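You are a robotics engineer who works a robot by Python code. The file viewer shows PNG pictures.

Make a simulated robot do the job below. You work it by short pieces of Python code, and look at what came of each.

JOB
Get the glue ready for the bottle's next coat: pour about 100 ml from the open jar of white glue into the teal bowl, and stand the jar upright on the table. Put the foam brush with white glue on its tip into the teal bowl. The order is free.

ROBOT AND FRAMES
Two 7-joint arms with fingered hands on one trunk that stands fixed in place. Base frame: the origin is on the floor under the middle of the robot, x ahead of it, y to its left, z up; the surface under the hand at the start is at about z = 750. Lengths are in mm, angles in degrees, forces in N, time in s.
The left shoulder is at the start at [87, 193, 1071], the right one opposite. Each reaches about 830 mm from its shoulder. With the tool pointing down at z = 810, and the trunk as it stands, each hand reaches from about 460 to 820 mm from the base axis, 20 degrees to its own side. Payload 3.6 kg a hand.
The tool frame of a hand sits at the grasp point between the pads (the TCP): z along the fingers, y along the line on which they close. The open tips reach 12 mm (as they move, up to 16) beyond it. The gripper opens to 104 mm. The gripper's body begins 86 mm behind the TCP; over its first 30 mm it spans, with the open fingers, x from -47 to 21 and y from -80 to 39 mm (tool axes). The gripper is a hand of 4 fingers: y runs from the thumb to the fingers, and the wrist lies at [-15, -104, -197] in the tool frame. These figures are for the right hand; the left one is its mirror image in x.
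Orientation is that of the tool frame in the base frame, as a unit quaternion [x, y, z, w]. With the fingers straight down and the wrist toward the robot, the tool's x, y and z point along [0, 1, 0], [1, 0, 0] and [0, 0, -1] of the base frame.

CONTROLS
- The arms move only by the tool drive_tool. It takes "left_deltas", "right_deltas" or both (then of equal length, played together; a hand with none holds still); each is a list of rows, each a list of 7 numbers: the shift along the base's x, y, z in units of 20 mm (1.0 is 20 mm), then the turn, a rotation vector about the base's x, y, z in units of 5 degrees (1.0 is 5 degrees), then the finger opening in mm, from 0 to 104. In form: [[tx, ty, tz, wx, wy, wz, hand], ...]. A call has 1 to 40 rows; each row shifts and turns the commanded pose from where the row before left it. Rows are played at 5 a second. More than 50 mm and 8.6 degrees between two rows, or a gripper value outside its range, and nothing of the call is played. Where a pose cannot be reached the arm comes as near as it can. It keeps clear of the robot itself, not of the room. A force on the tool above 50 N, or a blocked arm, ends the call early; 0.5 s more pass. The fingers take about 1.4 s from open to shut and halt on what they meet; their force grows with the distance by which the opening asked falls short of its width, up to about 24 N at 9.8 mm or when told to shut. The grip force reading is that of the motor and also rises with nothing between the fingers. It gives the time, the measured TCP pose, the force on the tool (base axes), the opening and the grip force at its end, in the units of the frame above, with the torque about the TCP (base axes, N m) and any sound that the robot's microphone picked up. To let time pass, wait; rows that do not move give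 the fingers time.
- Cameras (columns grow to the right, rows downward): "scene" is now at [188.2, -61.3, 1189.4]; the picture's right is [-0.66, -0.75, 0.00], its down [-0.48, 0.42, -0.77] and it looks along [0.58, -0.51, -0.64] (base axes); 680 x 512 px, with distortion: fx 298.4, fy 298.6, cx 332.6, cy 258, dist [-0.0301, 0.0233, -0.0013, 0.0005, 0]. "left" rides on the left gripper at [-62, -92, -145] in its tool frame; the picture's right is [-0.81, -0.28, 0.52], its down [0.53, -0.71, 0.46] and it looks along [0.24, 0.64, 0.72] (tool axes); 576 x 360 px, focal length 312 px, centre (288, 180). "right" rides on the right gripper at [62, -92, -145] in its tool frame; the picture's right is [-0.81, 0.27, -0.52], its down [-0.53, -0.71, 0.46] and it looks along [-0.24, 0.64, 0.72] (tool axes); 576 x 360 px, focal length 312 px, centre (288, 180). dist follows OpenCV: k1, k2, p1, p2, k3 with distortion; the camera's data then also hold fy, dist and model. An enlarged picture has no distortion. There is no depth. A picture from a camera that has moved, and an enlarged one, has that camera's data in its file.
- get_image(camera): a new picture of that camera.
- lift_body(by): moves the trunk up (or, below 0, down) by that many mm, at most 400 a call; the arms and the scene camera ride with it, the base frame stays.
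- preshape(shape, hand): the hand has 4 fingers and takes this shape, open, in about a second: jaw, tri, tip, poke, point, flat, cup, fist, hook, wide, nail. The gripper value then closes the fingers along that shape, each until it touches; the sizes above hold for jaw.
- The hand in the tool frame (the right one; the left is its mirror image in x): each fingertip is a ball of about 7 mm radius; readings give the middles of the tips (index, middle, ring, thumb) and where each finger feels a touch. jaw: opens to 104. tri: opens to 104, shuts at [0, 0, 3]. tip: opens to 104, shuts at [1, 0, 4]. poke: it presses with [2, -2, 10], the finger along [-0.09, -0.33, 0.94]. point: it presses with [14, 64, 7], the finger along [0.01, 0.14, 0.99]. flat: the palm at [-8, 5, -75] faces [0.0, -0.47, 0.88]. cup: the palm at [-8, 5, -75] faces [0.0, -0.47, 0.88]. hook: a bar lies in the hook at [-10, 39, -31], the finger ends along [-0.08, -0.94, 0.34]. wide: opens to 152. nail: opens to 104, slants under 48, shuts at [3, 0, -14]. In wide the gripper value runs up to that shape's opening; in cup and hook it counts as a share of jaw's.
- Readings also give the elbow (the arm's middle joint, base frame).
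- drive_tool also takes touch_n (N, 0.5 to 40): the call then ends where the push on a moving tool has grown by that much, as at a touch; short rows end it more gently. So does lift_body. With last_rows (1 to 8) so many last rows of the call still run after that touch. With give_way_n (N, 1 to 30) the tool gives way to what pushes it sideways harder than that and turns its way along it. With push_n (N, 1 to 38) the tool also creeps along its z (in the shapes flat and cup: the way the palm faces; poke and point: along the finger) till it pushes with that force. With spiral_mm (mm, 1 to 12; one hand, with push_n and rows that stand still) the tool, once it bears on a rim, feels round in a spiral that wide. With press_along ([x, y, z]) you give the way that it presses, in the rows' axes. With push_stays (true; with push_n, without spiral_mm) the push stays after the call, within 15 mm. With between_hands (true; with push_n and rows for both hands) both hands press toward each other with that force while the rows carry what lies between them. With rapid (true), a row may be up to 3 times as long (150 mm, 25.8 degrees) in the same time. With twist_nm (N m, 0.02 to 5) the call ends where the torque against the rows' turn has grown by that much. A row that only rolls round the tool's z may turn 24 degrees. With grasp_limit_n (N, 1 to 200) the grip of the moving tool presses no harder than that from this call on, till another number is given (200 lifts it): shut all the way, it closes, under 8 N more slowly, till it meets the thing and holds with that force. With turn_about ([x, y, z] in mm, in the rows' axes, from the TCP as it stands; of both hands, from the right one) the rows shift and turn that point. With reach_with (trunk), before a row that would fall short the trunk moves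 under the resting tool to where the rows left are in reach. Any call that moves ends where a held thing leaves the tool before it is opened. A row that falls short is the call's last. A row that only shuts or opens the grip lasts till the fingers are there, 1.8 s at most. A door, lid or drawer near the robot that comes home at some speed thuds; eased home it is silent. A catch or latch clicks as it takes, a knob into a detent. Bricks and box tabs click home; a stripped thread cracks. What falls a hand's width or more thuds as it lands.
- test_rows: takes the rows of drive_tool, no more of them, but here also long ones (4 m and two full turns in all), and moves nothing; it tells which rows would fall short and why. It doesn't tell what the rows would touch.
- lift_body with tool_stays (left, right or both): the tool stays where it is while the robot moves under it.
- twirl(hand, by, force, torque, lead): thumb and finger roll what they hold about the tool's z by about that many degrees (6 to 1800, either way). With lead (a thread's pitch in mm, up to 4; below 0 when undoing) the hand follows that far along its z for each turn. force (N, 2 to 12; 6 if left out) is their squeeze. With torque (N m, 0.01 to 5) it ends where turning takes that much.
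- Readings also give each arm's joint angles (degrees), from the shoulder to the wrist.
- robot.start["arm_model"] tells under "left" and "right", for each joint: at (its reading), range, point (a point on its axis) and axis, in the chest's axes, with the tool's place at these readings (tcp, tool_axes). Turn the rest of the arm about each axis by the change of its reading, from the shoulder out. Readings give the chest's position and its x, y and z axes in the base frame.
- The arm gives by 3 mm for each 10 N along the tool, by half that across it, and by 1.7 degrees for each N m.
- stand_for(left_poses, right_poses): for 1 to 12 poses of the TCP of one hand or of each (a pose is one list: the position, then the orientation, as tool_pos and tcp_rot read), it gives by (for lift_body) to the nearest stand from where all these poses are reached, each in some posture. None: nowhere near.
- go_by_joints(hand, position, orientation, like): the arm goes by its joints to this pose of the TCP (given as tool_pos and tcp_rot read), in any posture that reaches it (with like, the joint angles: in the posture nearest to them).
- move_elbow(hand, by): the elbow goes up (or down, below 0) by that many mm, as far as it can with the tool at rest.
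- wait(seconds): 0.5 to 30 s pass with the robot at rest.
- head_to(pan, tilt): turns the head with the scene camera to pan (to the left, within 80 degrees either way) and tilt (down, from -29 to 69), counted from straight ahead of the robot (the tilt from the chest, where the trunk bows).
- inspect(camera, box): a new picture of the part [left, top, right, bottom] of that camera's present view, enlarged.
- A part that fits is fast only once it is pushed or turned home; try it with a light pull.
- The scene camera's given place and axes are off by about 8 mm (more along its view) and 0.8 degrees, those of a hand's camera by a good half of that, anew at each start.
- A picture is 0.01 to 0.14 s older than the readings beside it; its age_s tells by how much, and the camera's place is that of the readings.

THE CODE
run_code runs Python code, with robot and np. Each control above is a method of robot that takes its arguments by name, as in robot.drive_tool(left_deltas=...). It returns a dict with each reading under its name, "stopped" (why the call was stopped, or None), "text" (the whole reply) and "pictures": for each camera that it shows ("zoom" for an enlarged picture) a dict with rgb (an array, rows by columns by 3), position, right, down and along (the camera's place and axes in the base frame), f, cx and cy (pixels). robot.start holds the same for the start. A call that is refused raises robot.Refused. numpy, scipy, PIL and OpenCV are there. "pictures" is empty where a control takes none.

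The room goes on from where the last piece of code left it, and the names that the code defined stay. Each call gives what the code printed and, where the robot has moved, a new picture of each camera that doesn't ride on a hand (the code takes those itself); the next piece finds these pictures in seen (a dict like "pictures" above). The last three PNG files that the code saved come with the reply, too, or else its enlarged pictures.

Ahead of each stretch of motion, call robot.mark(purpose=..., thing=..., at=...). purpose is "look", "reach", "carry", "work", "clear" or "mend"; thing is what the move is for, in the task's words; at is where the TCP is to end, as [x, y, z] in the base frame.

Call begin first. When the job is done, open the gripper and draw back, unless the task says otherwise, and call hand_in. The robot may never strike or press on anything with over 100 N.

Request:
begin()

```text
The code runs in /workdir/runs/start0.
time: 0.0
left_tool_pos: [478.9, -73.3, 1051.0]
left_tcp_rot: [0.708, 0.706, 0.0, 0.0]
left_wrist_force: [0.1, 0.2, 0.9]
left_ft_torque: [-0.01, -0.01, 0.03]
left_grip_width: 104.0
left_finger_force: 0.1
left_shape: jaw
left_fingertips: [[-6.1, 57.7, 3.0], [10.8, 58.7, 4.1], [28.5, 60.4, -0.1], [-0.3, -58.5, 1.5]]
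left_joint angles: [132.1, 6.5, -64.3, 102.3, 63.6, -115.2, 83.2]
left_elbow: [395.9, 201.9, 1123.4]
right_tool_pos: [321.4, -483.0, 1029.5]
right_tcp_rot: [0.707, 0.707, -0.001, 0.001]
right_wrist_force: [0.5, 0.1, 0.5]
right_ft_torque: [0.03, -0.03, -0.01]
right_grip_width: 103.7
right_finger_force: 0.1
right_shape: jaw
right_fingertips: [[6.1, 58.2, 3.3], [-11.1, 59.1, 4.2], [-28.5, 59.4, -0.1], [-0.4, -60.0, 2.1]]
right_joint angles: [1.5, 68.6, 85.3, 116.4, 89.7, -105.9, 5.2]
right_elbow: [42.7, -495.1, 995.3]
trunk travel left (down, up): [-300.0, 236.0]
chest position: [70.8, 1.3, 1081.7]
chest axes: [[0.8266, 0.0002, -0.5628], [-0.0002, 1.0, 0.0], [0.5628, 0.0001, 0.8266]]
head pan, tilt: [-41.1, 39.8]
at 0 s; pictures: scene
```

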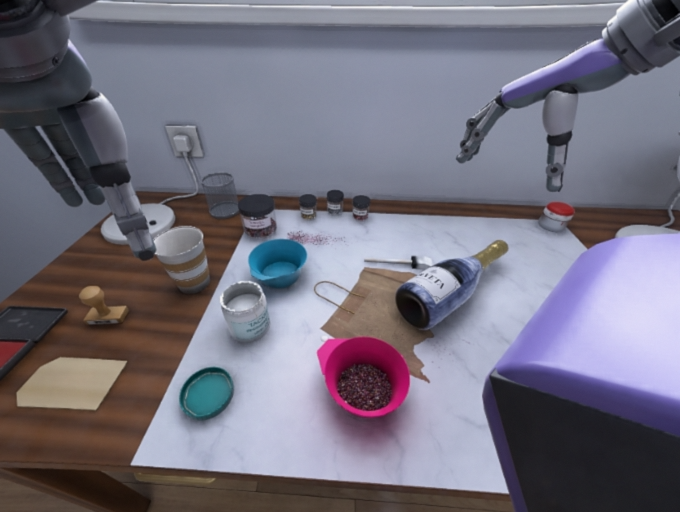

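```python
import numpy as np, cv2
from PIL import Image
s=robot.start
print({k:v for k,v in s.items() if k not in ('pictures','text')})
p=s['pictures']['scene']
print({k:v for k,v in p.items() if k!='rgb'})
z1=robot.inspect(camera='scene',box=[200,220,340,360])
z2=robot.inspect(camera='scene',box=[350,220,470,310])
z3=robot.inspect(camera='scene',box=[140,170,540,450])
for z in (z1,z2,z3):
    print({k:(v if k!='rgb' else v.shape) for k,v in z['pictures']['zoom'].items()})
```

```text
{'stopped': None, 'time': 0.0, 'left_tool_pos': [478.9, -73.3, 1051.0], 'left_tcp_rot': [0.708, 0.706, 0.0, 0.0], 'left_wrist_force': [0.1, 0.2, 0.9], 'left_ft_torque': [-0.01, -0.01, 0.03], 'left_grip_width': 104.0, 'left_finger_force': 0.1, 'left_shape': 'jaw', 'left_fingertips': [[-6.1, 57.7, 3.0], [10.8, 58.7, 4.1], [28.5, 60.4, -0.1], [-0.3, -58.5, 1.5]], 'left_joint angles': [132.1, 6.5, -64.3, 102.3, 63.6, -115.2, 83.2], 'left_elbow': [395.9, 201.9, 1123.4], 'right_tool_pos': [321.4, -483.0, 1029.5], 'right_tcp_rot': [0.707, 0.707, -0.001, 0.001], 'right_wrist_force': [0.5, 0.1, 0.5], 'right_ft_torque': [0.03, -0.03, -0.01], 'right_grip_width': 103.7, 'right_finger_force': 0.1, 'right_shape': 'jaw', 'right_fingertips': [[6.1, 58.2, 3.3], [-11.1, 59.1, 4.2], [-28.5, 59.4, -0.1], [-0.4, -60.0, 2.1]], 'right_joint angles': [1.5, 68.6, 85.3, 116.4, 89.7, -105.9, 5.2], 'right_elbow': [42.7, -495.1, 995.3], 'trunk travel left (down, up)': [-300.0, 236.0], 'chest position': [70.8, 1.3, 1081.7], 'chest axes': [[0.8266, 0.0002, -0.5628], [-0.0002, 1.0, 0.0], [0.5628, 0.0001, 0.8266]], 'head pan, tilt': [-41.1, 39.8], 'arm_model': {'left': {'at': [132.09, 6.5, -64.28, 102.33, 63.62, -115.17, 83.16], 'range': [[-66.0, 170.0], [-23.0, 147.0], [-147.0, 147.0], [2.0, 144.0], [-164.0, 164.0], [-115.0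, 115.0], [-172.0, 172.0]], 'point': [[20.0, 124.6, 0.0], [20.0, 192.6, 0.0], [89.0, 203.2, 62.3], [243.8, 201.8, 219.2], [229.6, 116.6, 262.6], [157.5, -59.4, 309.4], [209.6, -59.4, 291.7]], 'axis': [[0.0, -1.0, 0.0], [-0.6703, 0.0, 0.7421], [-0.7374, -0.1131, -0.6659], [0.6403, -0.4311, -0.6357], [0.3678, 0.8987, -0.2391], [-0.3197, -0.1192, -0.94], [-0.9467, -0.0001, 0.322]], 'slides': [False, False, False, False, False, False, False], 'tcp': [354.8, -74.4, 205.0], 'tool_axes': [[-0.0001, 1.0, 0.0], [0.8269, 0.0001, 0.5623], [0.5623, 0.0001, -0.8269]]}, 'right': {'at': [1.48, 68.63, 85.3, 116.43, 89.74, -105.86, 5.24], 'range': [[-66.0, 170.0], [-23.0, 147.0], [-147.0, 147.0], [2.0, 144.0], [-164.0, 164.0], [-115.0, 115.0], [-172.0, 172.0]], 'point': [[20.0, -124.6, 0.0], [20.0, -192.6, 0.0], [20.9, -279.8, -34.1], [24.6, -493.7, -86.6], [30.0, -514.6, 7.7], [39.4, -497.1, 202.5], [91.5, -497.1, 184.9]], 'axis': [[0.0, -1.0, 0.0], [-0.9997, 0.0, -0.0258], [0.0094, -0.9312, -0.3643], [-0.9983, -0.0299, 0.0506], [0.0477, 0.0892, 0.9949], [0.0296, -0.9957, 0.0878], [0.9474, -0.0001, -0.3201]], 'slides': [False, False, False, False, False, False, False], 'tcp': [236.8, -482.2, 98.5], 'tool_axes': [[-0.0004, 1.0, -0.0013], [0.8258, 0.0011, 0.564], [0.564, -0.0009, -0.8258]]}}}
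{'position': array([ 188.2,  -61.3, 1189.4]), 'right': array([-0.6576, -0.7533,  0.    ]), 'down': array([-0.4817,  0.4205, -0.7688]), 'along': array([ 0.5792, -0.5056, -0.6395]), 'f': 298.4, 'cx': 332.6, 'cy': 258.0, 'fy': 298.6, 'dist': array([-0.0301,  0.0233, -0.0013,  0.0005,  0.    ]), 'model': 'radial', 'age_s': 0.083}
{'position': array([ 188.2,  -61.3, 1189.4]), 'right': array([-0.6576, -0.7533,  0.    ]), 'down': array([-0.4817,  0.4205, -0.7688]), 'along': array([ 0.5792, -0.5056, -0.6395]), 'f': 1086.2, 'cx': 570.0, 'cy': 138.5, 'age_s': 0.083, 'rgb': (513, 680, 3)}
{'position': array([ 188.2,  -61.3, 1189.4]), 'right': array([-0.6576, -0.7533,  0.    ]), 'down': array([-0.4817,  0.4205, -0.7688]), 'along': array([ 0.5792, -0.5056, -0.6395]), 'f': 1679.2, 'cx': -97.8, 'cy': 216.4, 'age_s': 0.083, 'rgb': (513, 680, 3)}
{'position': array([ 188.2,  -61.3, 1189.4]), 'right': array([-0.6576, -0.7533,  0.    ]), 'down': array([-0.4817,  0.4205, -0.7688]), 'along': array([ 0.5792, -0.5056, -0.6395]), 'f': 502.1, 'cx': 327.9, 'cy': 167.5, 'age_s': 0.083, 'rgb': (513, 680, 3)}
at 0 s; pictures: 002_zoom.png, 003_zoom.png, 004_zoom.png
```

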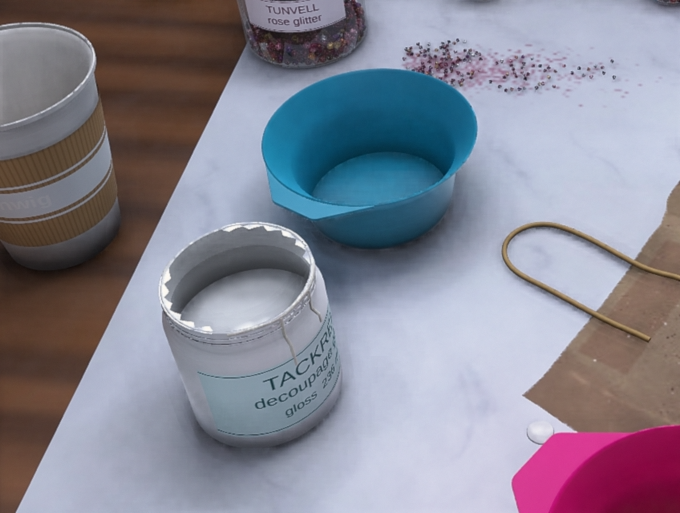

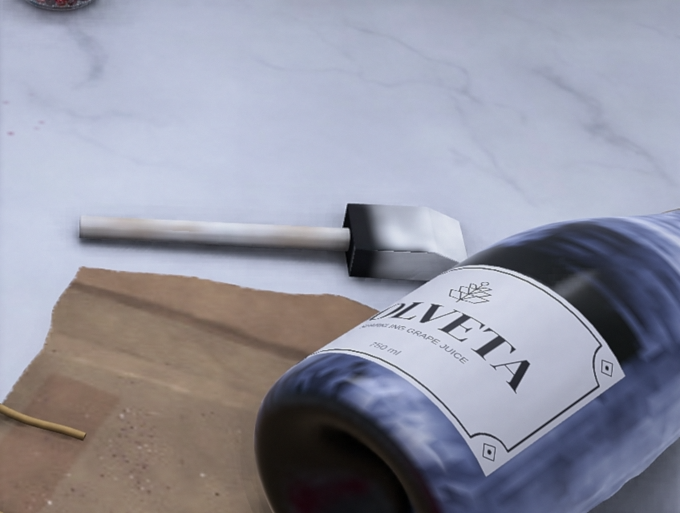

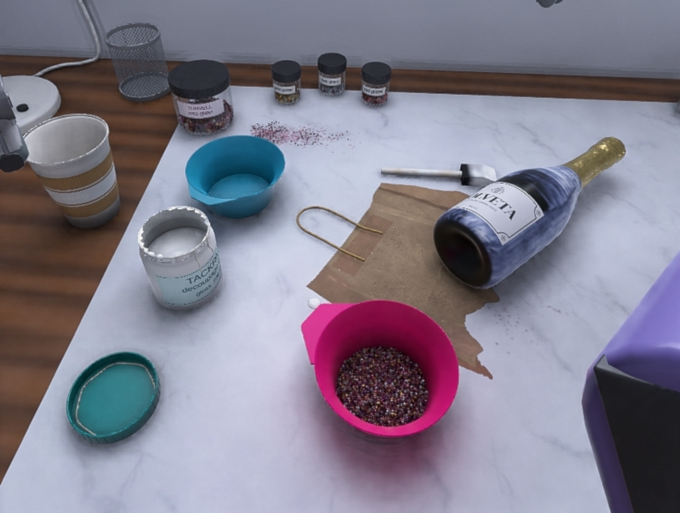

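```python
from scipy.spatial.transform import Rotation as R
def ray(p,u,v):
    if 'dist' in p and p.get('dist') is not None:
        K=np.array([[p['f'],0,p['cx']],[0,p.get('fy',p['f']),p['cy']],[0,0,1]])
        x,y=cv2.undistortPoints(np.array([[[u,v]]],float),K,np.array(p['dist']))[0,0]
    else:
        x=(u-p['cx'])/p['f']; y=(v-p['cy'])/p['f']
    d=np.array(p['right'])*x+np.array(p['down'])*y+np.array(p['along'])
    return d/np.linalg.norm(d)
def onz(p,u,v,z):
    d=ray(p,u,v); o=np.array(p['position']); return o+d*(z-o[2])/d[2]
def proj(p,X):
    X=np.atleast_2d(np.array(X,float))-np.array(p['position'])
    c=np.stack([X@p['right'],X@p['down'],X@p['along']],1)
    if p.get('dist') is not None:
        K=np.array([[p['f'],0,p['cx']],[0,p.get('fy',p['f']),p['cy']],[0,0,1]])
        return cv2.projectPoints(c,np.zeros(3),np.zeros(3),K,np.array(p['dist']))[0][:,0]
    return np.stack([p['f']*c[:,0]/c[:,2]+p['cx'],p['f']*c[:,1]/c[:,2]+p['cy']],1)
def tri(obs):
    A=np.zeros((3,3));b=np.zeros(3)
    for p,u,v in obs:
        d=ray(p,u,v);M=np.eye(3)-np.outer(d,d);A+=M;b+=M@np.array(p['position'])
    X=np.linalg.solve(A,b)
    return X,[np.linalg.norm(np.cross(X-p['position'],ray(p,u,v))) for p,u,v in obs]
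def save(p,name,sc=1):
    im=Image.fromarray(p['rgb'])
    if sc!=1: im=im.resize((int(im.width*sc),int(im.height*sc)),Image.LANCZOS)
    im.save(name)
np.set_printoptions(precision=1,suppress=True)
L0=robot.get_image(camera='left')['pictures']['left']
R0=robot.get_image(camera='right')['pictures']['right']
save(L0,'L0.png',2);save(R0,'R0.png',2)
for q in (L0,R0): print({k:v for k,v in q.items() if k!='rgb'})
Z1=z1['pictures']['zoom'];Z2=z2['pictures']['zoom'];Z3=z3['pictures']['zoom']
S0=p
for n,(u,v) in dict(jarbase=(270,410),bowl=(378,200)).items(): print(n,onz(Z1,u,v,750))
print(onz(Z2,80,228,758),onz(Z2,348,238,758),onz(Z2,462,250,758))
```

```text
{'position': array([ 387.9, -137.1, 1195.7]), 'right': array([-0.3, -0.8, -0.5]), 'down': array([-0.7,  0.5, -0.5]), 'along': array([ 0.6,  0.2, -0.7]), 'f': 312.3, 'cx': 288.0, 'cy': 180.0, 'age_s': 0.081}
{'position': array([ 229.3, -419.5, 1175.1]), 'right': array([ 0.3, -0.8,  0.5]), 'down': array([-0.7, -0.5, -0.5]), 'along': array([ 0.6, -0.2, -0.7]), 'f': 312.3, 'cx': 288.0, 'cy': 180.0, 'age_s': 0.101}
jarbase [ 526.6 -163.   750. ]
bowl [ 618.  -285.6  750. ]
[ 526.9 -451.   758. ] [ 452.9 -526.4  758. ] [ 419.  -554.2  758. ]
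at 0 s; pictures: L0.png, R0.png
```

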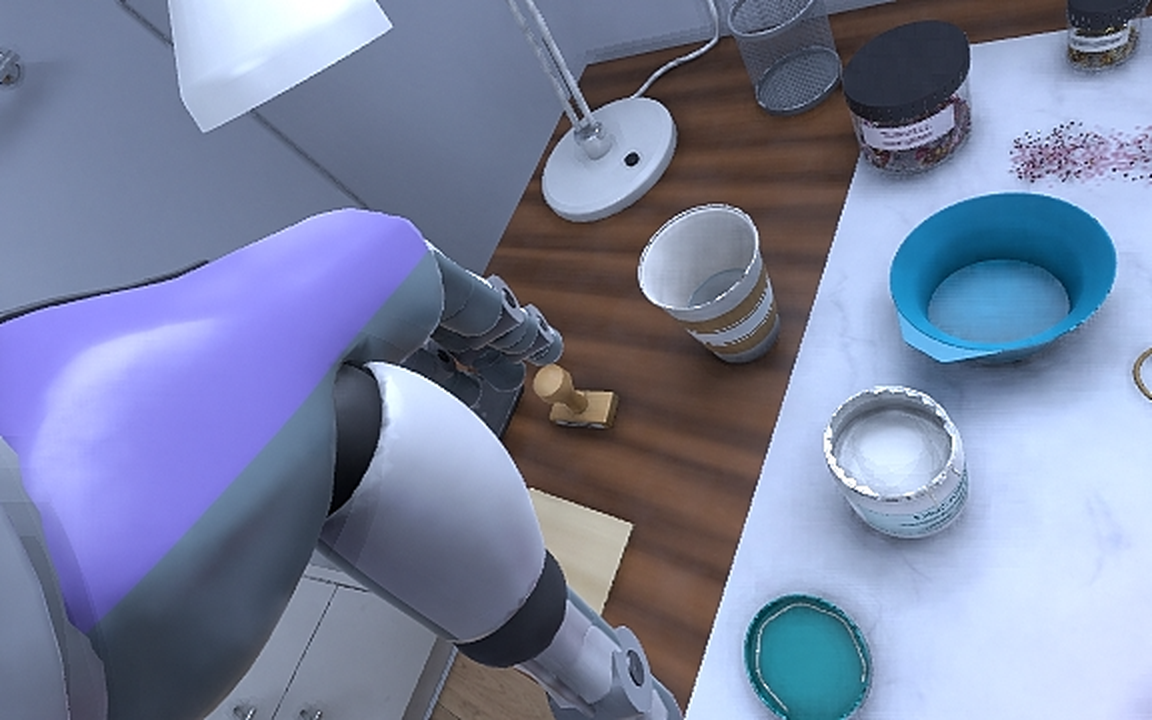

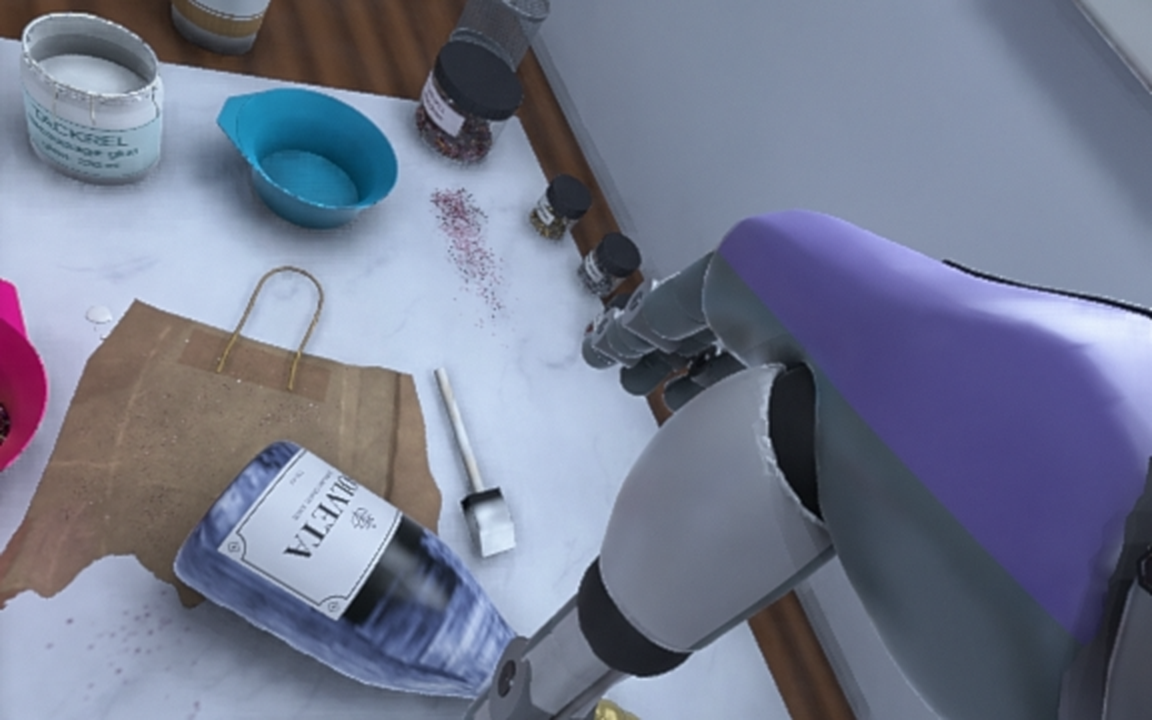

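```python
def zoom(cam,box):
    return robot.inspect(camera=cam,box=box)['pictures']['zoom']
LJ=zoom('left',[390,180,510,280]); 
RJ=zoom('right',[0,0,120,100]); 
SJ=zoom('scene',[210,275,290,350])
for q,n in ((LJ,'LJ'),(RJ,'RJ'),(SJ,'SJ')):
    save(q,n+'.png',1.5); print(q['rgb'].shape,q['f'],q['cx'],q['cy'])
```

```text
(360, 576, 3) 1124.4 -295.2 0.0
(360, 576, 3) 1124.4 1036.8 648.0
(513, 680, 3) 2023.0 903.1 -115.7
at 0 s; pictures: LJ.png, RJ.png, SJ.png
```

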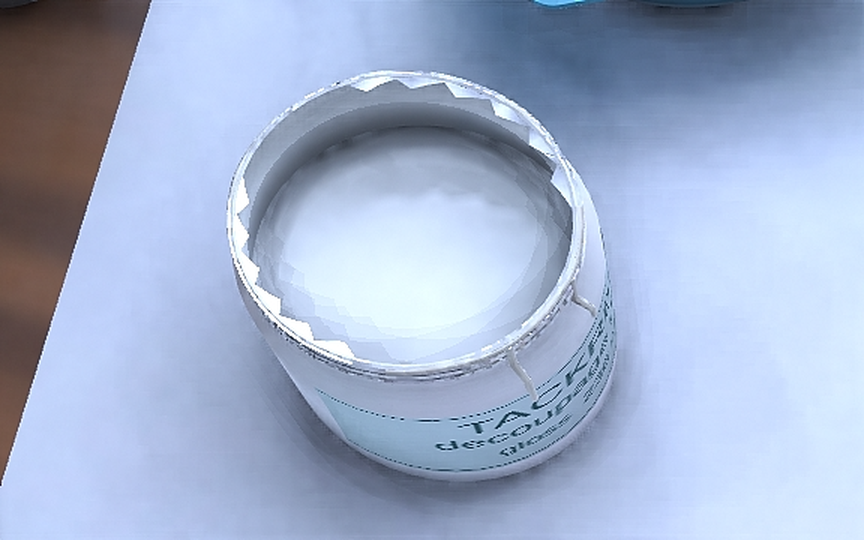

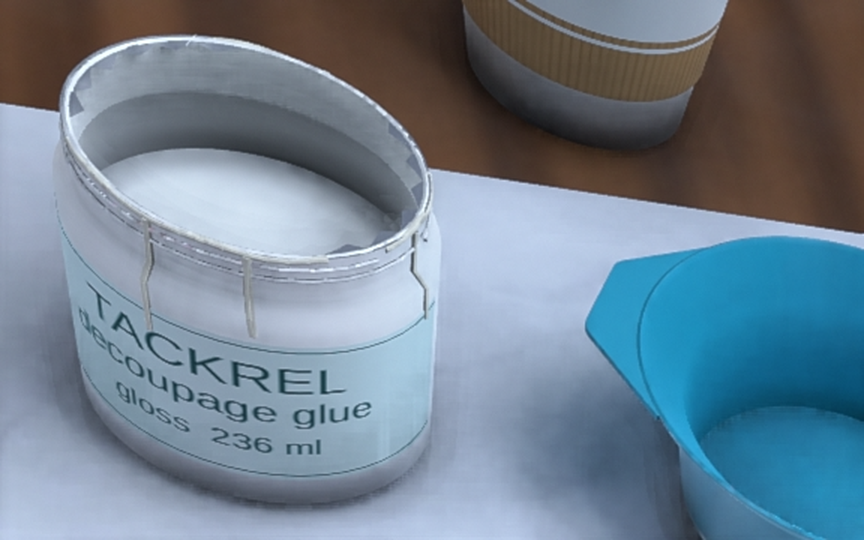

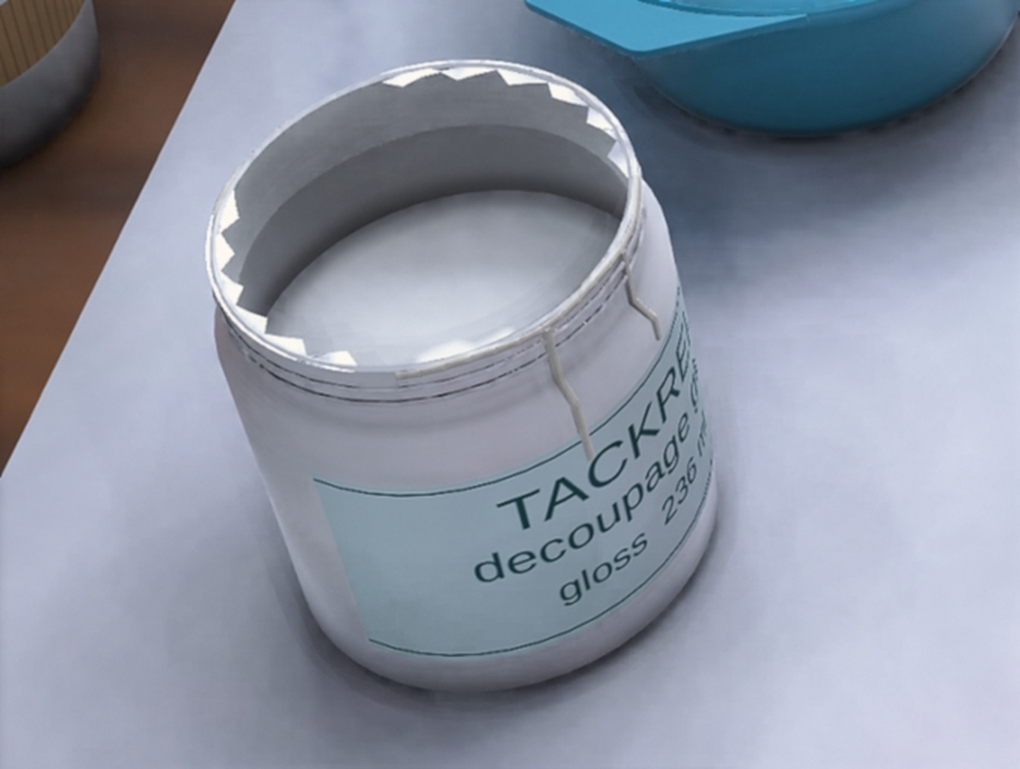

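```python
LB=zoom('left',[430,85,570,195]); 
RB=zoom('right',[95,35,215,125]); 
SB=zoom('scene',[238,230,318,295])
for q,n in ((LB,'LB'),(RB,'RB'),(SB,'SB')):
    save(q,n+'.png',1.5); print(q['rgb'].shape,q['f'],q['cx'],q['cy'])
```

```text
(360, 576, 3) 1022.1 -366.5 310.9
(360, 576, 3) 1249.3 820.0 580.0
(513, 680, 3) 2348.3 770.9 220.4
at 0 s; pictures: LB.png, RB.png, SB.png
```

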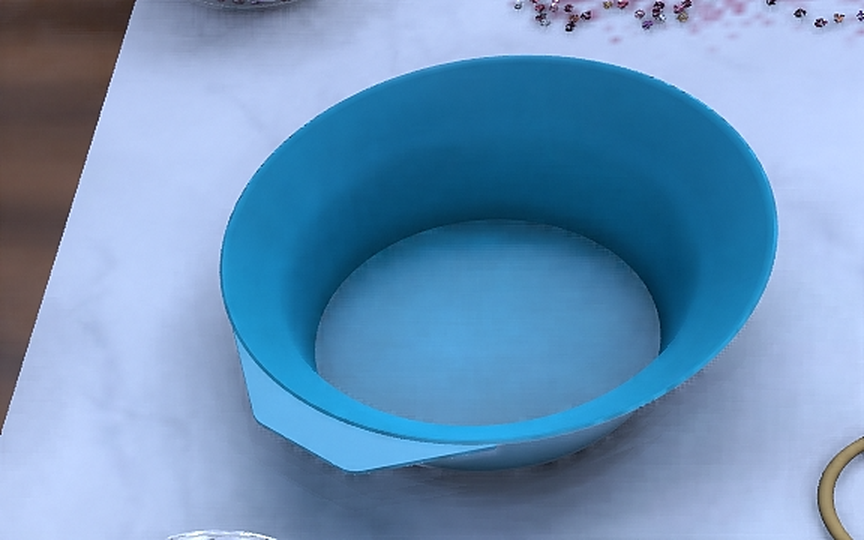

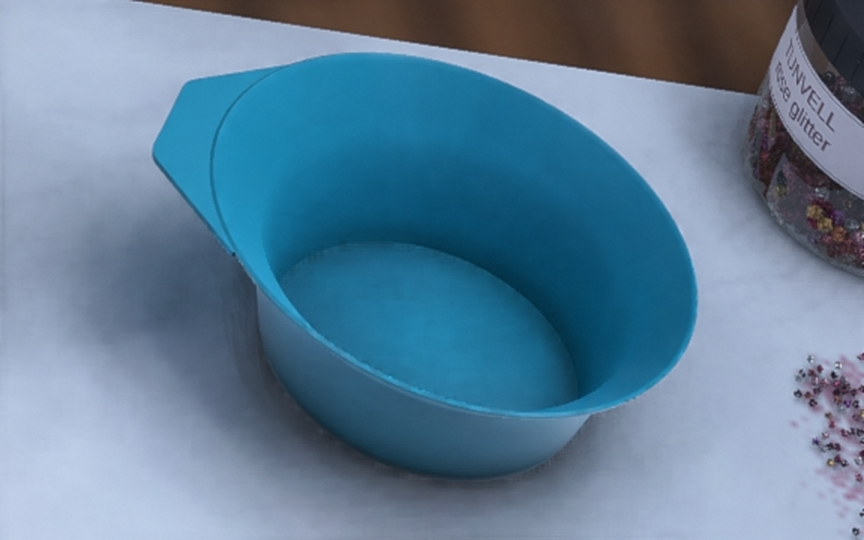

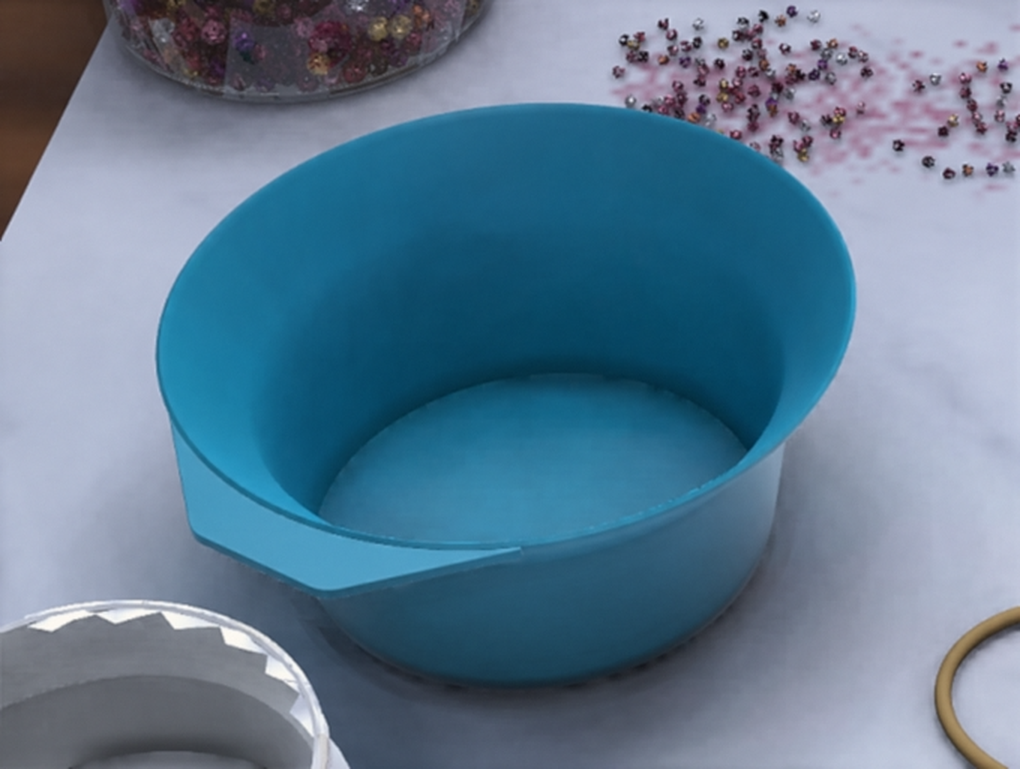

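```python
from scipy.optimize import least_squares
def circ_res(p,pts,c,r):
    # distance in plane z=c[2] from circle
    out=[]
    th=np.linspace(0,2*np.pi,721)
    P=proj(p,np.stack([c[0]+r*np.cos(th),c[1]+r*np.sin(th),np.full_like(th,c[2])],1))
    for u,v in pts:
        X=onz(p,u,v,c[2]); d=np.linalg.norm(X[:2]-c[:2])-r
        out.append(d)
    return out
def fitc(views,x0,zfix=None):
    def f(x):
        c=np.array([x[0],x[1],x[2] if zfix is None else zfix])
        return np.concatenate([circ_res(p,pts,c,x[3]) for p,pts in views])
    r=least_squares(f,x0); return r.x,np.std(r.fun)
sc=lambda a,s=1.5:(np.array(a,float)+.5)/s-.5
jr=[(LJ,sc([(228,220),(250,145),(320,88),(400,70),(480,85),(550,135),(583,210),(570,285),(510,343),(410,370),(310,348),(250,293)])),
    (RJ,sc([(60,105),(90,55),(180,35),(280,55),(380,105),(432,185),(415,232),(330,258),(245,254),(150,220),(85,165)])),
    (SJ,sc([(206,250),(235,175),(330,95),(450,61),(560,78),(625,130),(641,185),(620,258),(545,330),(400,376),(290,362),(225,313)]))]
print('jar rim',fitc(jr,[526,-163,825,33]))
for a in ((0,1),(0,2),(1,2)): print(a,fitc([jr[i] for i in a],[526,-163,825,33]))
br=[(LB,sc([(220,275),(250,178),(350,95),(530,55),(660,82),(750,150),(777,225),(745,320),(640,405),(480,443),(340,420),(250,355)])),
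    (RB,sc([(213,160),(250,88),(370,52),(500,80),(620,155),(697,295),(670,372),(540,417),(400,385),(290,318),(232,250)])),
    (SB,sc([(156,355),(200,245),(340,145),(540,102),(720,130),(820,200),(856,290),(830,380),(740,470),(520,547),(340,528),(215,465)]))]
print('bowl rim',fitc(br,[618,-285,800,55]))
for a in ((0,1),(0,2),(1,2)): print(a,fitc([br[i] for i in a],[618,-285,800,55]))
bf=[(LB,sc([(315,350),(345,277),(420,232),(500,220),(590,238),(645,285),(660,335)])),
    (RB,sc([(282,278),(320,250),(380,242),(470,263),(540,312),(578,385)])),
    (SB,sc([(322,505),(370,437),(460,390),(560,373),(660,388),(745,445)]))]
print('bowl floor',fitc(bf,[618,-285,755,35]))
# handle corners
print(tri([(LB,*sc((254,418))),(RB,*sc((188,82))),(SB,*sc((192,532)))]))
print(tri([(LB,*sc((350,471))),(RB,*sc((153,153))),(SB,*sc((328,592)))]))
```

```text
jar rim (array([ 535.9, -170.6,  827.2,   34.1]), np.float64(3.2003034945558753))
(0, 1) (array([ 535.4, -169.6,  823.4,   34.1]), np.float64(1.0217229179874494))
(0, 2) (array([ 531.1, -168. ,  837.9,   33.1]), np.float64(0.8404141227014665))
(1, 2) (array([ 536.9, -170.8,  826.6,   34.5]), np.float64(3.847547532941282))
bowl rim (array([ 612.1, -288.3,  799.2,   59.9]), np.float64(4.857205541062217))
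(0, 1) (array([ 614.3, -288.5,  790.6,   60.5]), np.float64(1.304511657423404))
(0, 2) (array([ 601.7, -279.5,  816.2,   57.3]), np.float64(0.7653331140419424))
(1, 2) (array([ 612.3, -289.5,  799.5,   60.2]), np.float64(5.7648660125730435))
bowl floor (array([ 612.7, -288.2,  753. ,   38.2]), np.float64(4.917656158467968))
(array([ 600.3, -218.3,  797.2]), [np.float64(0.7620864978955391), np.float64(4.7791772881992385), np.float64(5.4334473981705065)])
(array([ 573.8, -227.2,  797.5]), [np.float64(0.7531637900111174), np.float64(4.693155502821645), np.float64(5.164398048765506)])
at 0 s; pictures: none, as the robot has not moved
```

```python
def topdown(p,x0,x1,y0,y1,z=750,s=1.5):
    # image: up = +x, left = +y
    xs=np.arange(x1,x0,-1/s); ys=np.arange(y1,y0,-1/s)
    X,Y=np.meshgrid(xs,ys,indexing='ij')
    P=np.stack([X.ravel(),Y.ravel(),np.full(X.size,z)],1)
    C=P-p['position']; c=np.stack([C@p['right'],C@p['down'],C@p['along']],1)
    x=c[:,0]/c[:,2];y=c[:,1]/c[:,2]
    if p.get('dist') is not None:
        k1,k2,p1,p2,k3=p['dist'];r2=x*x+y*y;k=1+k1*r2+k2*r2**2+k3*r2**3
        x,y=x*k+2*p1*x*y+p2*(r2+2*x*x),y*k+p1*(r2+2*y*y)+2*p2*x*y
    u=(p['f']*x+p['cx']);v=(p.get('fy',p['f'])*y+p['cy'])
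    u[c[:,2]<=0]=-9
    im=cv2.remap(p['rgb'],u.reshape(X.shape).astype('f4'),v.reshape(X.shape).astype('f4'),cv2.INTER_CUBIC)
    return im
def grid(im,x0,x1,y0,y1,s,step=100):
    im=im.copy()
    for x in range(int(np.ceil(x0/step)*step),x1,step):
        r=int((x1-x)*s);cv2.line(im,(0,r),(im.shape[1],r),(255,255,0),1);cv2.putText(im,str(x),(2,r-2),0,.45,(255,0,0),1)
    for y in range(int(np.ceil(y0/step)*step),y1,step):
        c=int((y1-y)*s);cv2.line(im,(c,0),(c,im.shape[0]),(255,255,0),1);cv2.putText(im,str(y),(c+2,12),0,.45,(255,0,0),1)
    return im
B=(150,900,-800,200)
for q,n in ((S0,'tS'),(L0,'tL'),(R0,'tR')):
    Image.fromarray(grid(topdown(q,*B,s=1.1),*B,1.1)).save(n+'.png')
```

```text
at 0 s; pictures: tS.png, tL.png, tR.png
```

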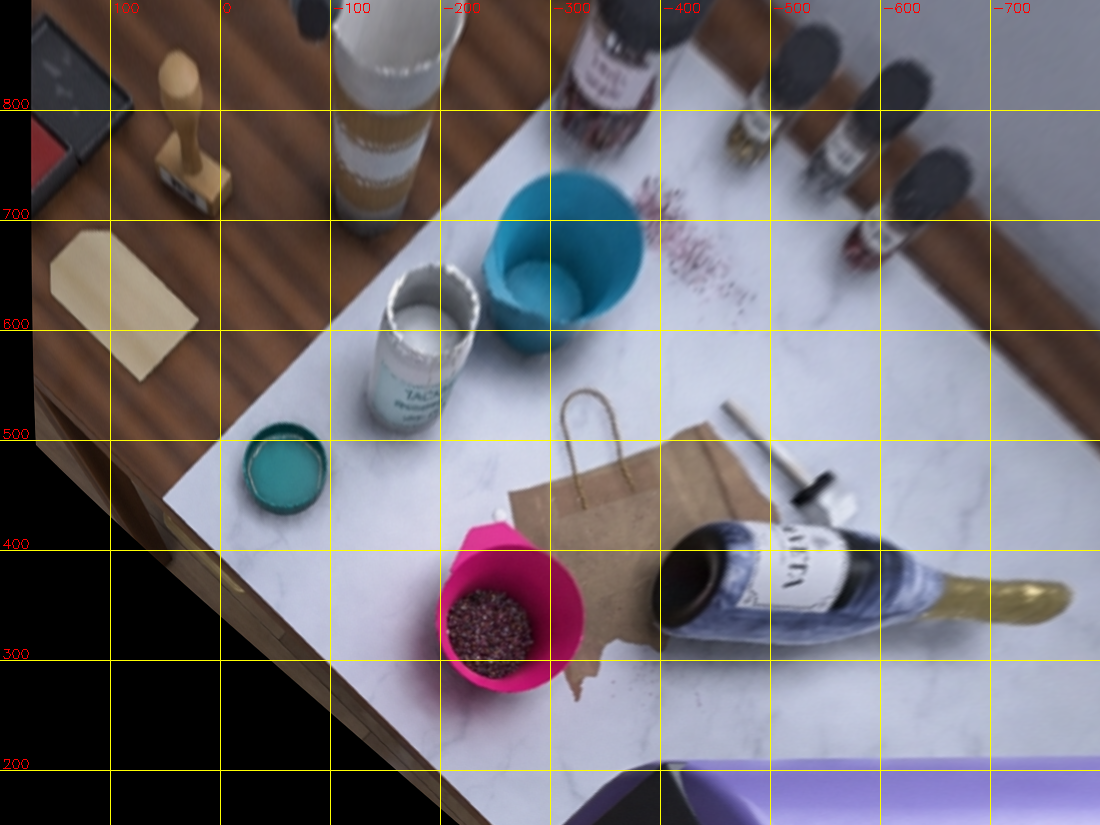

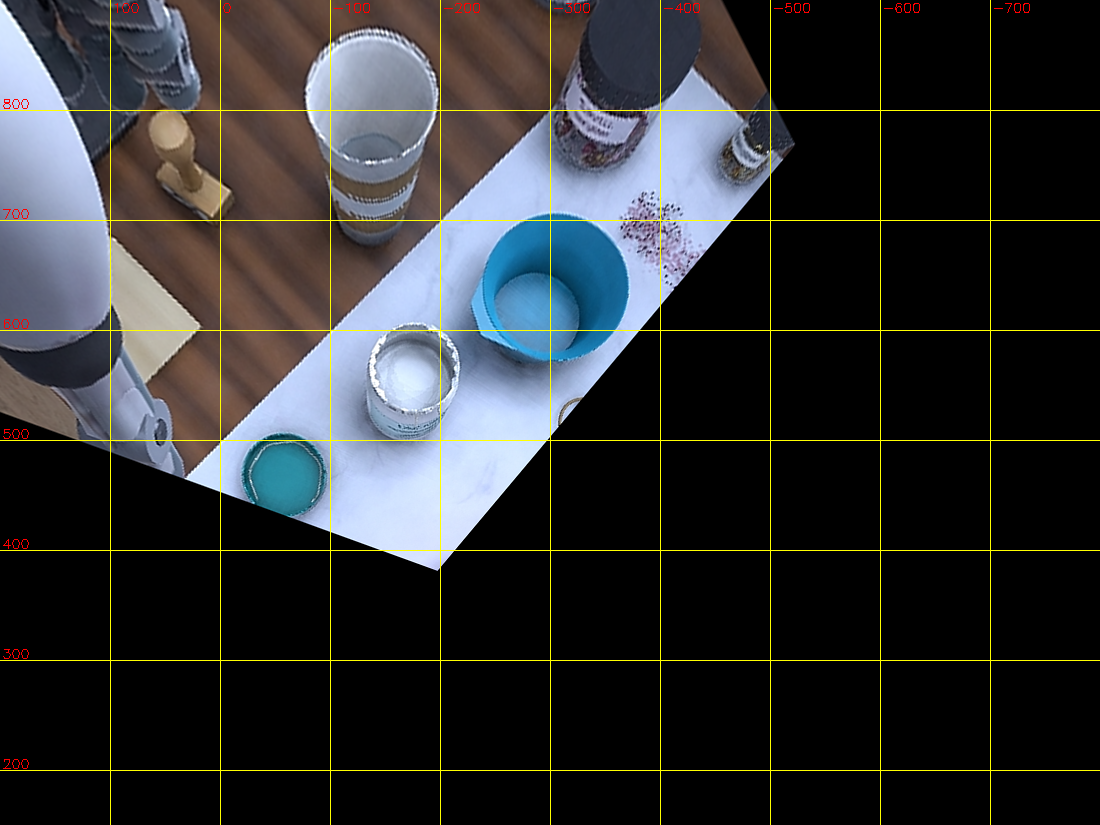

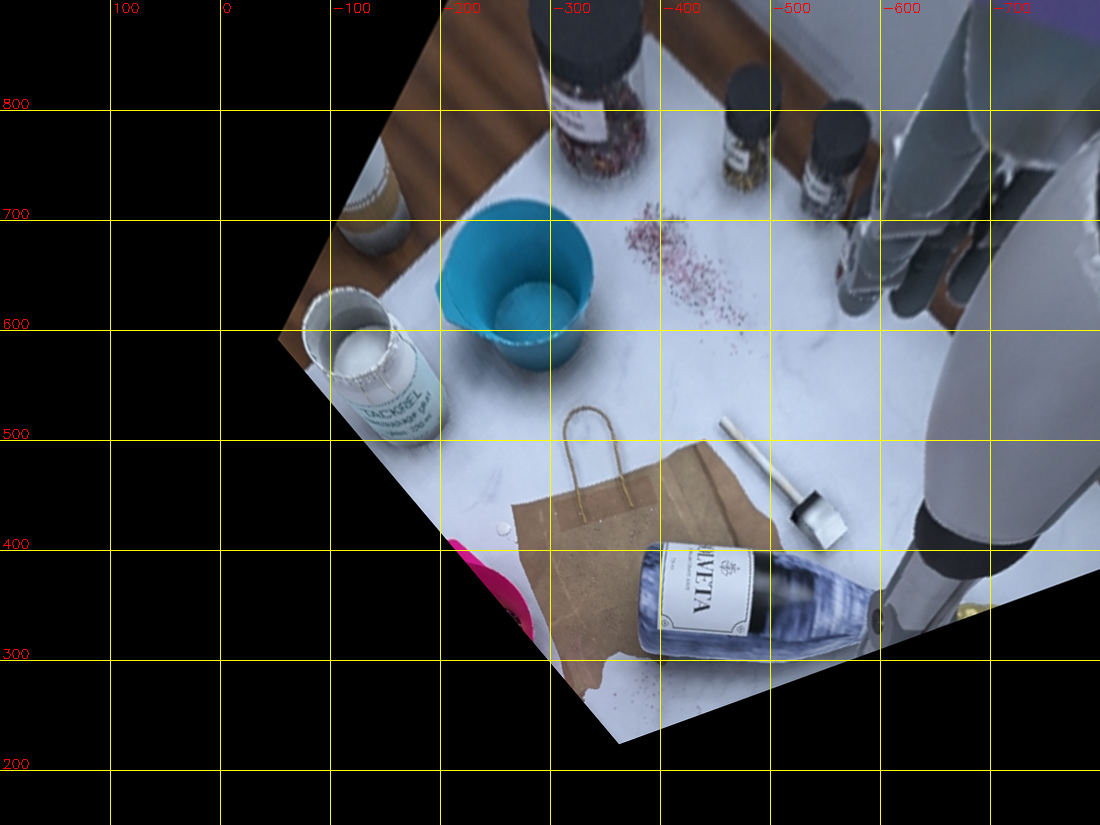

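```python
def zat(cam,base,X,half):
    u,v=proj(base,X)[0]; H,W=base['rgb'].shape[:2]
    hw=half*W/H
    l=min(max(0,u-hw),W-2*hw); t=min(max(0,v-half),H-2*half)
    return zoom(cam,[int(l),int(t),int(l+2*hw),int(t+2*half)])
bases={'scene':S0,'left':L0,'right':R0}
G={c:zat(c,bases[c],[680,-410,750],35) for c in bases}
Bx=(600,750,-490,-350)
ims=[topdown(G[c],*Bx,s=3.5) for c in G]
Image.fromarray(np.hstack(ims)).save('g.png')
P1={c:zat(c,bases[c],[470,-320,750],55) for c in ('scene','right')}
P2={c:zat(c,bases[c],[470,-490,750],45) for c in ('scene','right')}
Bx1=(390,560,-400,-230);Bx2=(390,560,-590,-420)
Image.fromarray(np.hstack([topdown(P1[c],*Bx1,s=3.5) for c in P1])).save('p1.png')
Image.fromarray(np.hstack([topdown(P2[c],*Bx2,s=3.5) for c in P2])).save('p2.png')
```

```text
at 0 s; pictures: g.png, p1.png, p2.png
```

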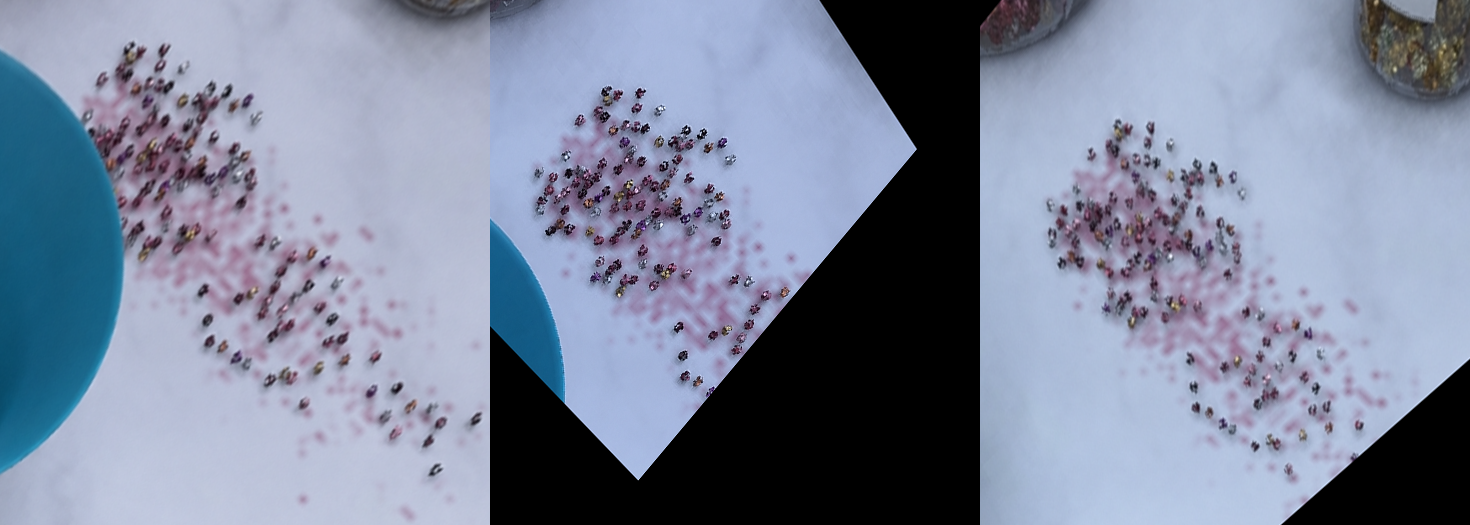

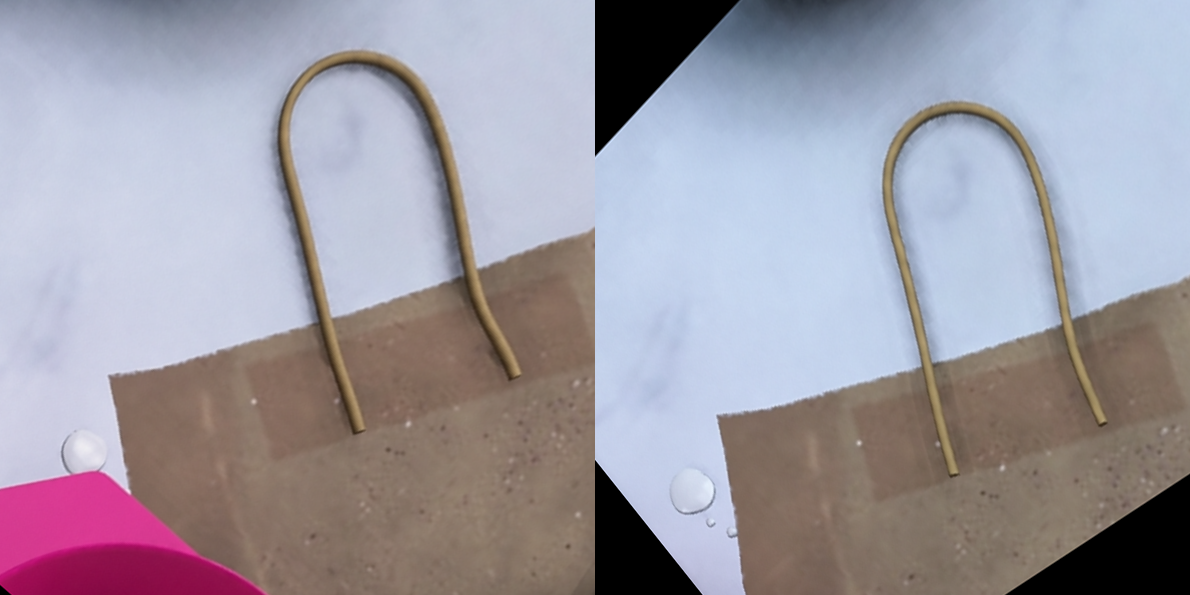

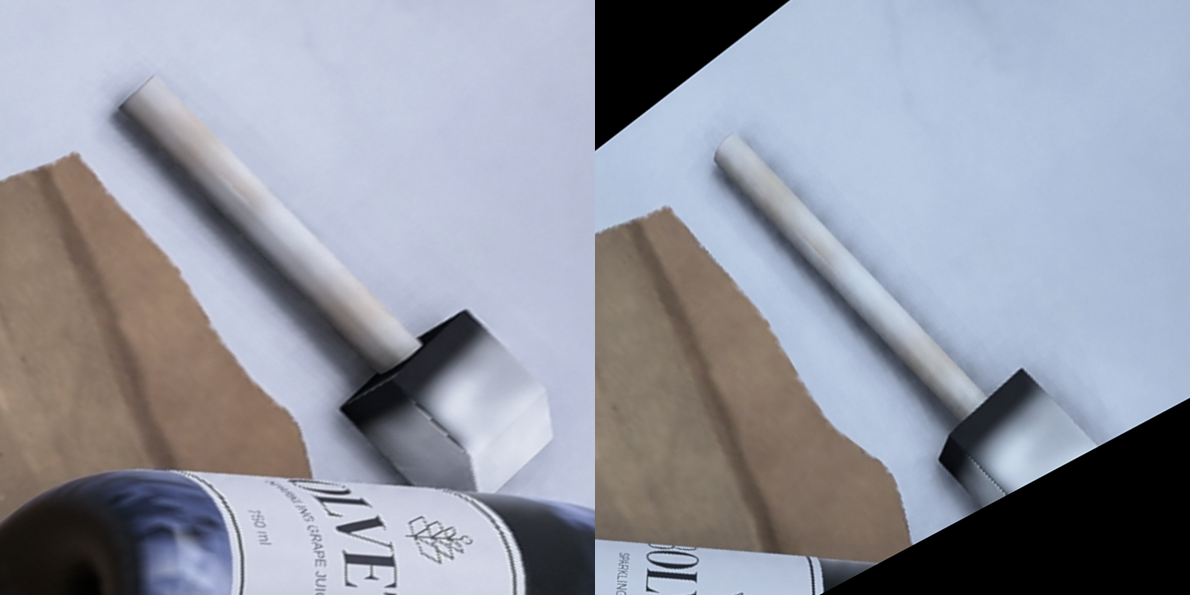

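```python
def Tm(rd,h): return np.array(rd[h+'_tool_pos'],float),R.from_quat(rd[h+'_tcp_rot'])
def tips(rd,h):
    t,r=Tm(rd,h); return t+r.apply(np.array(rd[h+'_fingertips']))
def draw(p,pts,rad=None,s=1,col=(255,0,0),im=None):
    if im is None: im=cv2.resize(p['rgb'],None,fx=s,fy=s,interpolation=cv2.INTER_CUBIC)
    for X in np.atleast_2d(pts):
        u,v=(proj(p,X)[0]+.5)*s-.5
        if abs(u)>1e4 or abs(v)>1e4: continue
        cv2.circle(im,(int(round(u)),int(round(v))),1,col,-1)
        if rad: cv2.circle(im,(int(round(u)),int(round(v))),int(rad*s*p['f']/((X-p['position'])@p['along'])),col,1)
    return im
tl=tips(s,'left');tr=tips(s,'right')
FSL=zoom('scene',[20,130,190,270]);FSR=zoom('scene',[440,90,590,200])
FL=zoom('left',[220,130,320,210]);FR=zoom('right',[270,130,370,215])
Image.fromarray(np.hstack([draw(FSL,tl,7),draw(FSR,tr,7)])).save('f1.png')
Image.fromarray(np.hstack([draw(FL,tl,7),draw(FR,tr,7)])).save('f2.png')
T1={c:zat(c,bases[c],[560,0,750],60) for c in ('scene','left')}
Bx3=(420,680,-120,80)
Image.fromarray(np.hstack([topdown(T1[c],*Bx3,s=3) for c in T1])).save('p3.png')
```

```text
at 0 s; pictures: f1.png, f2.png, p3.png
```

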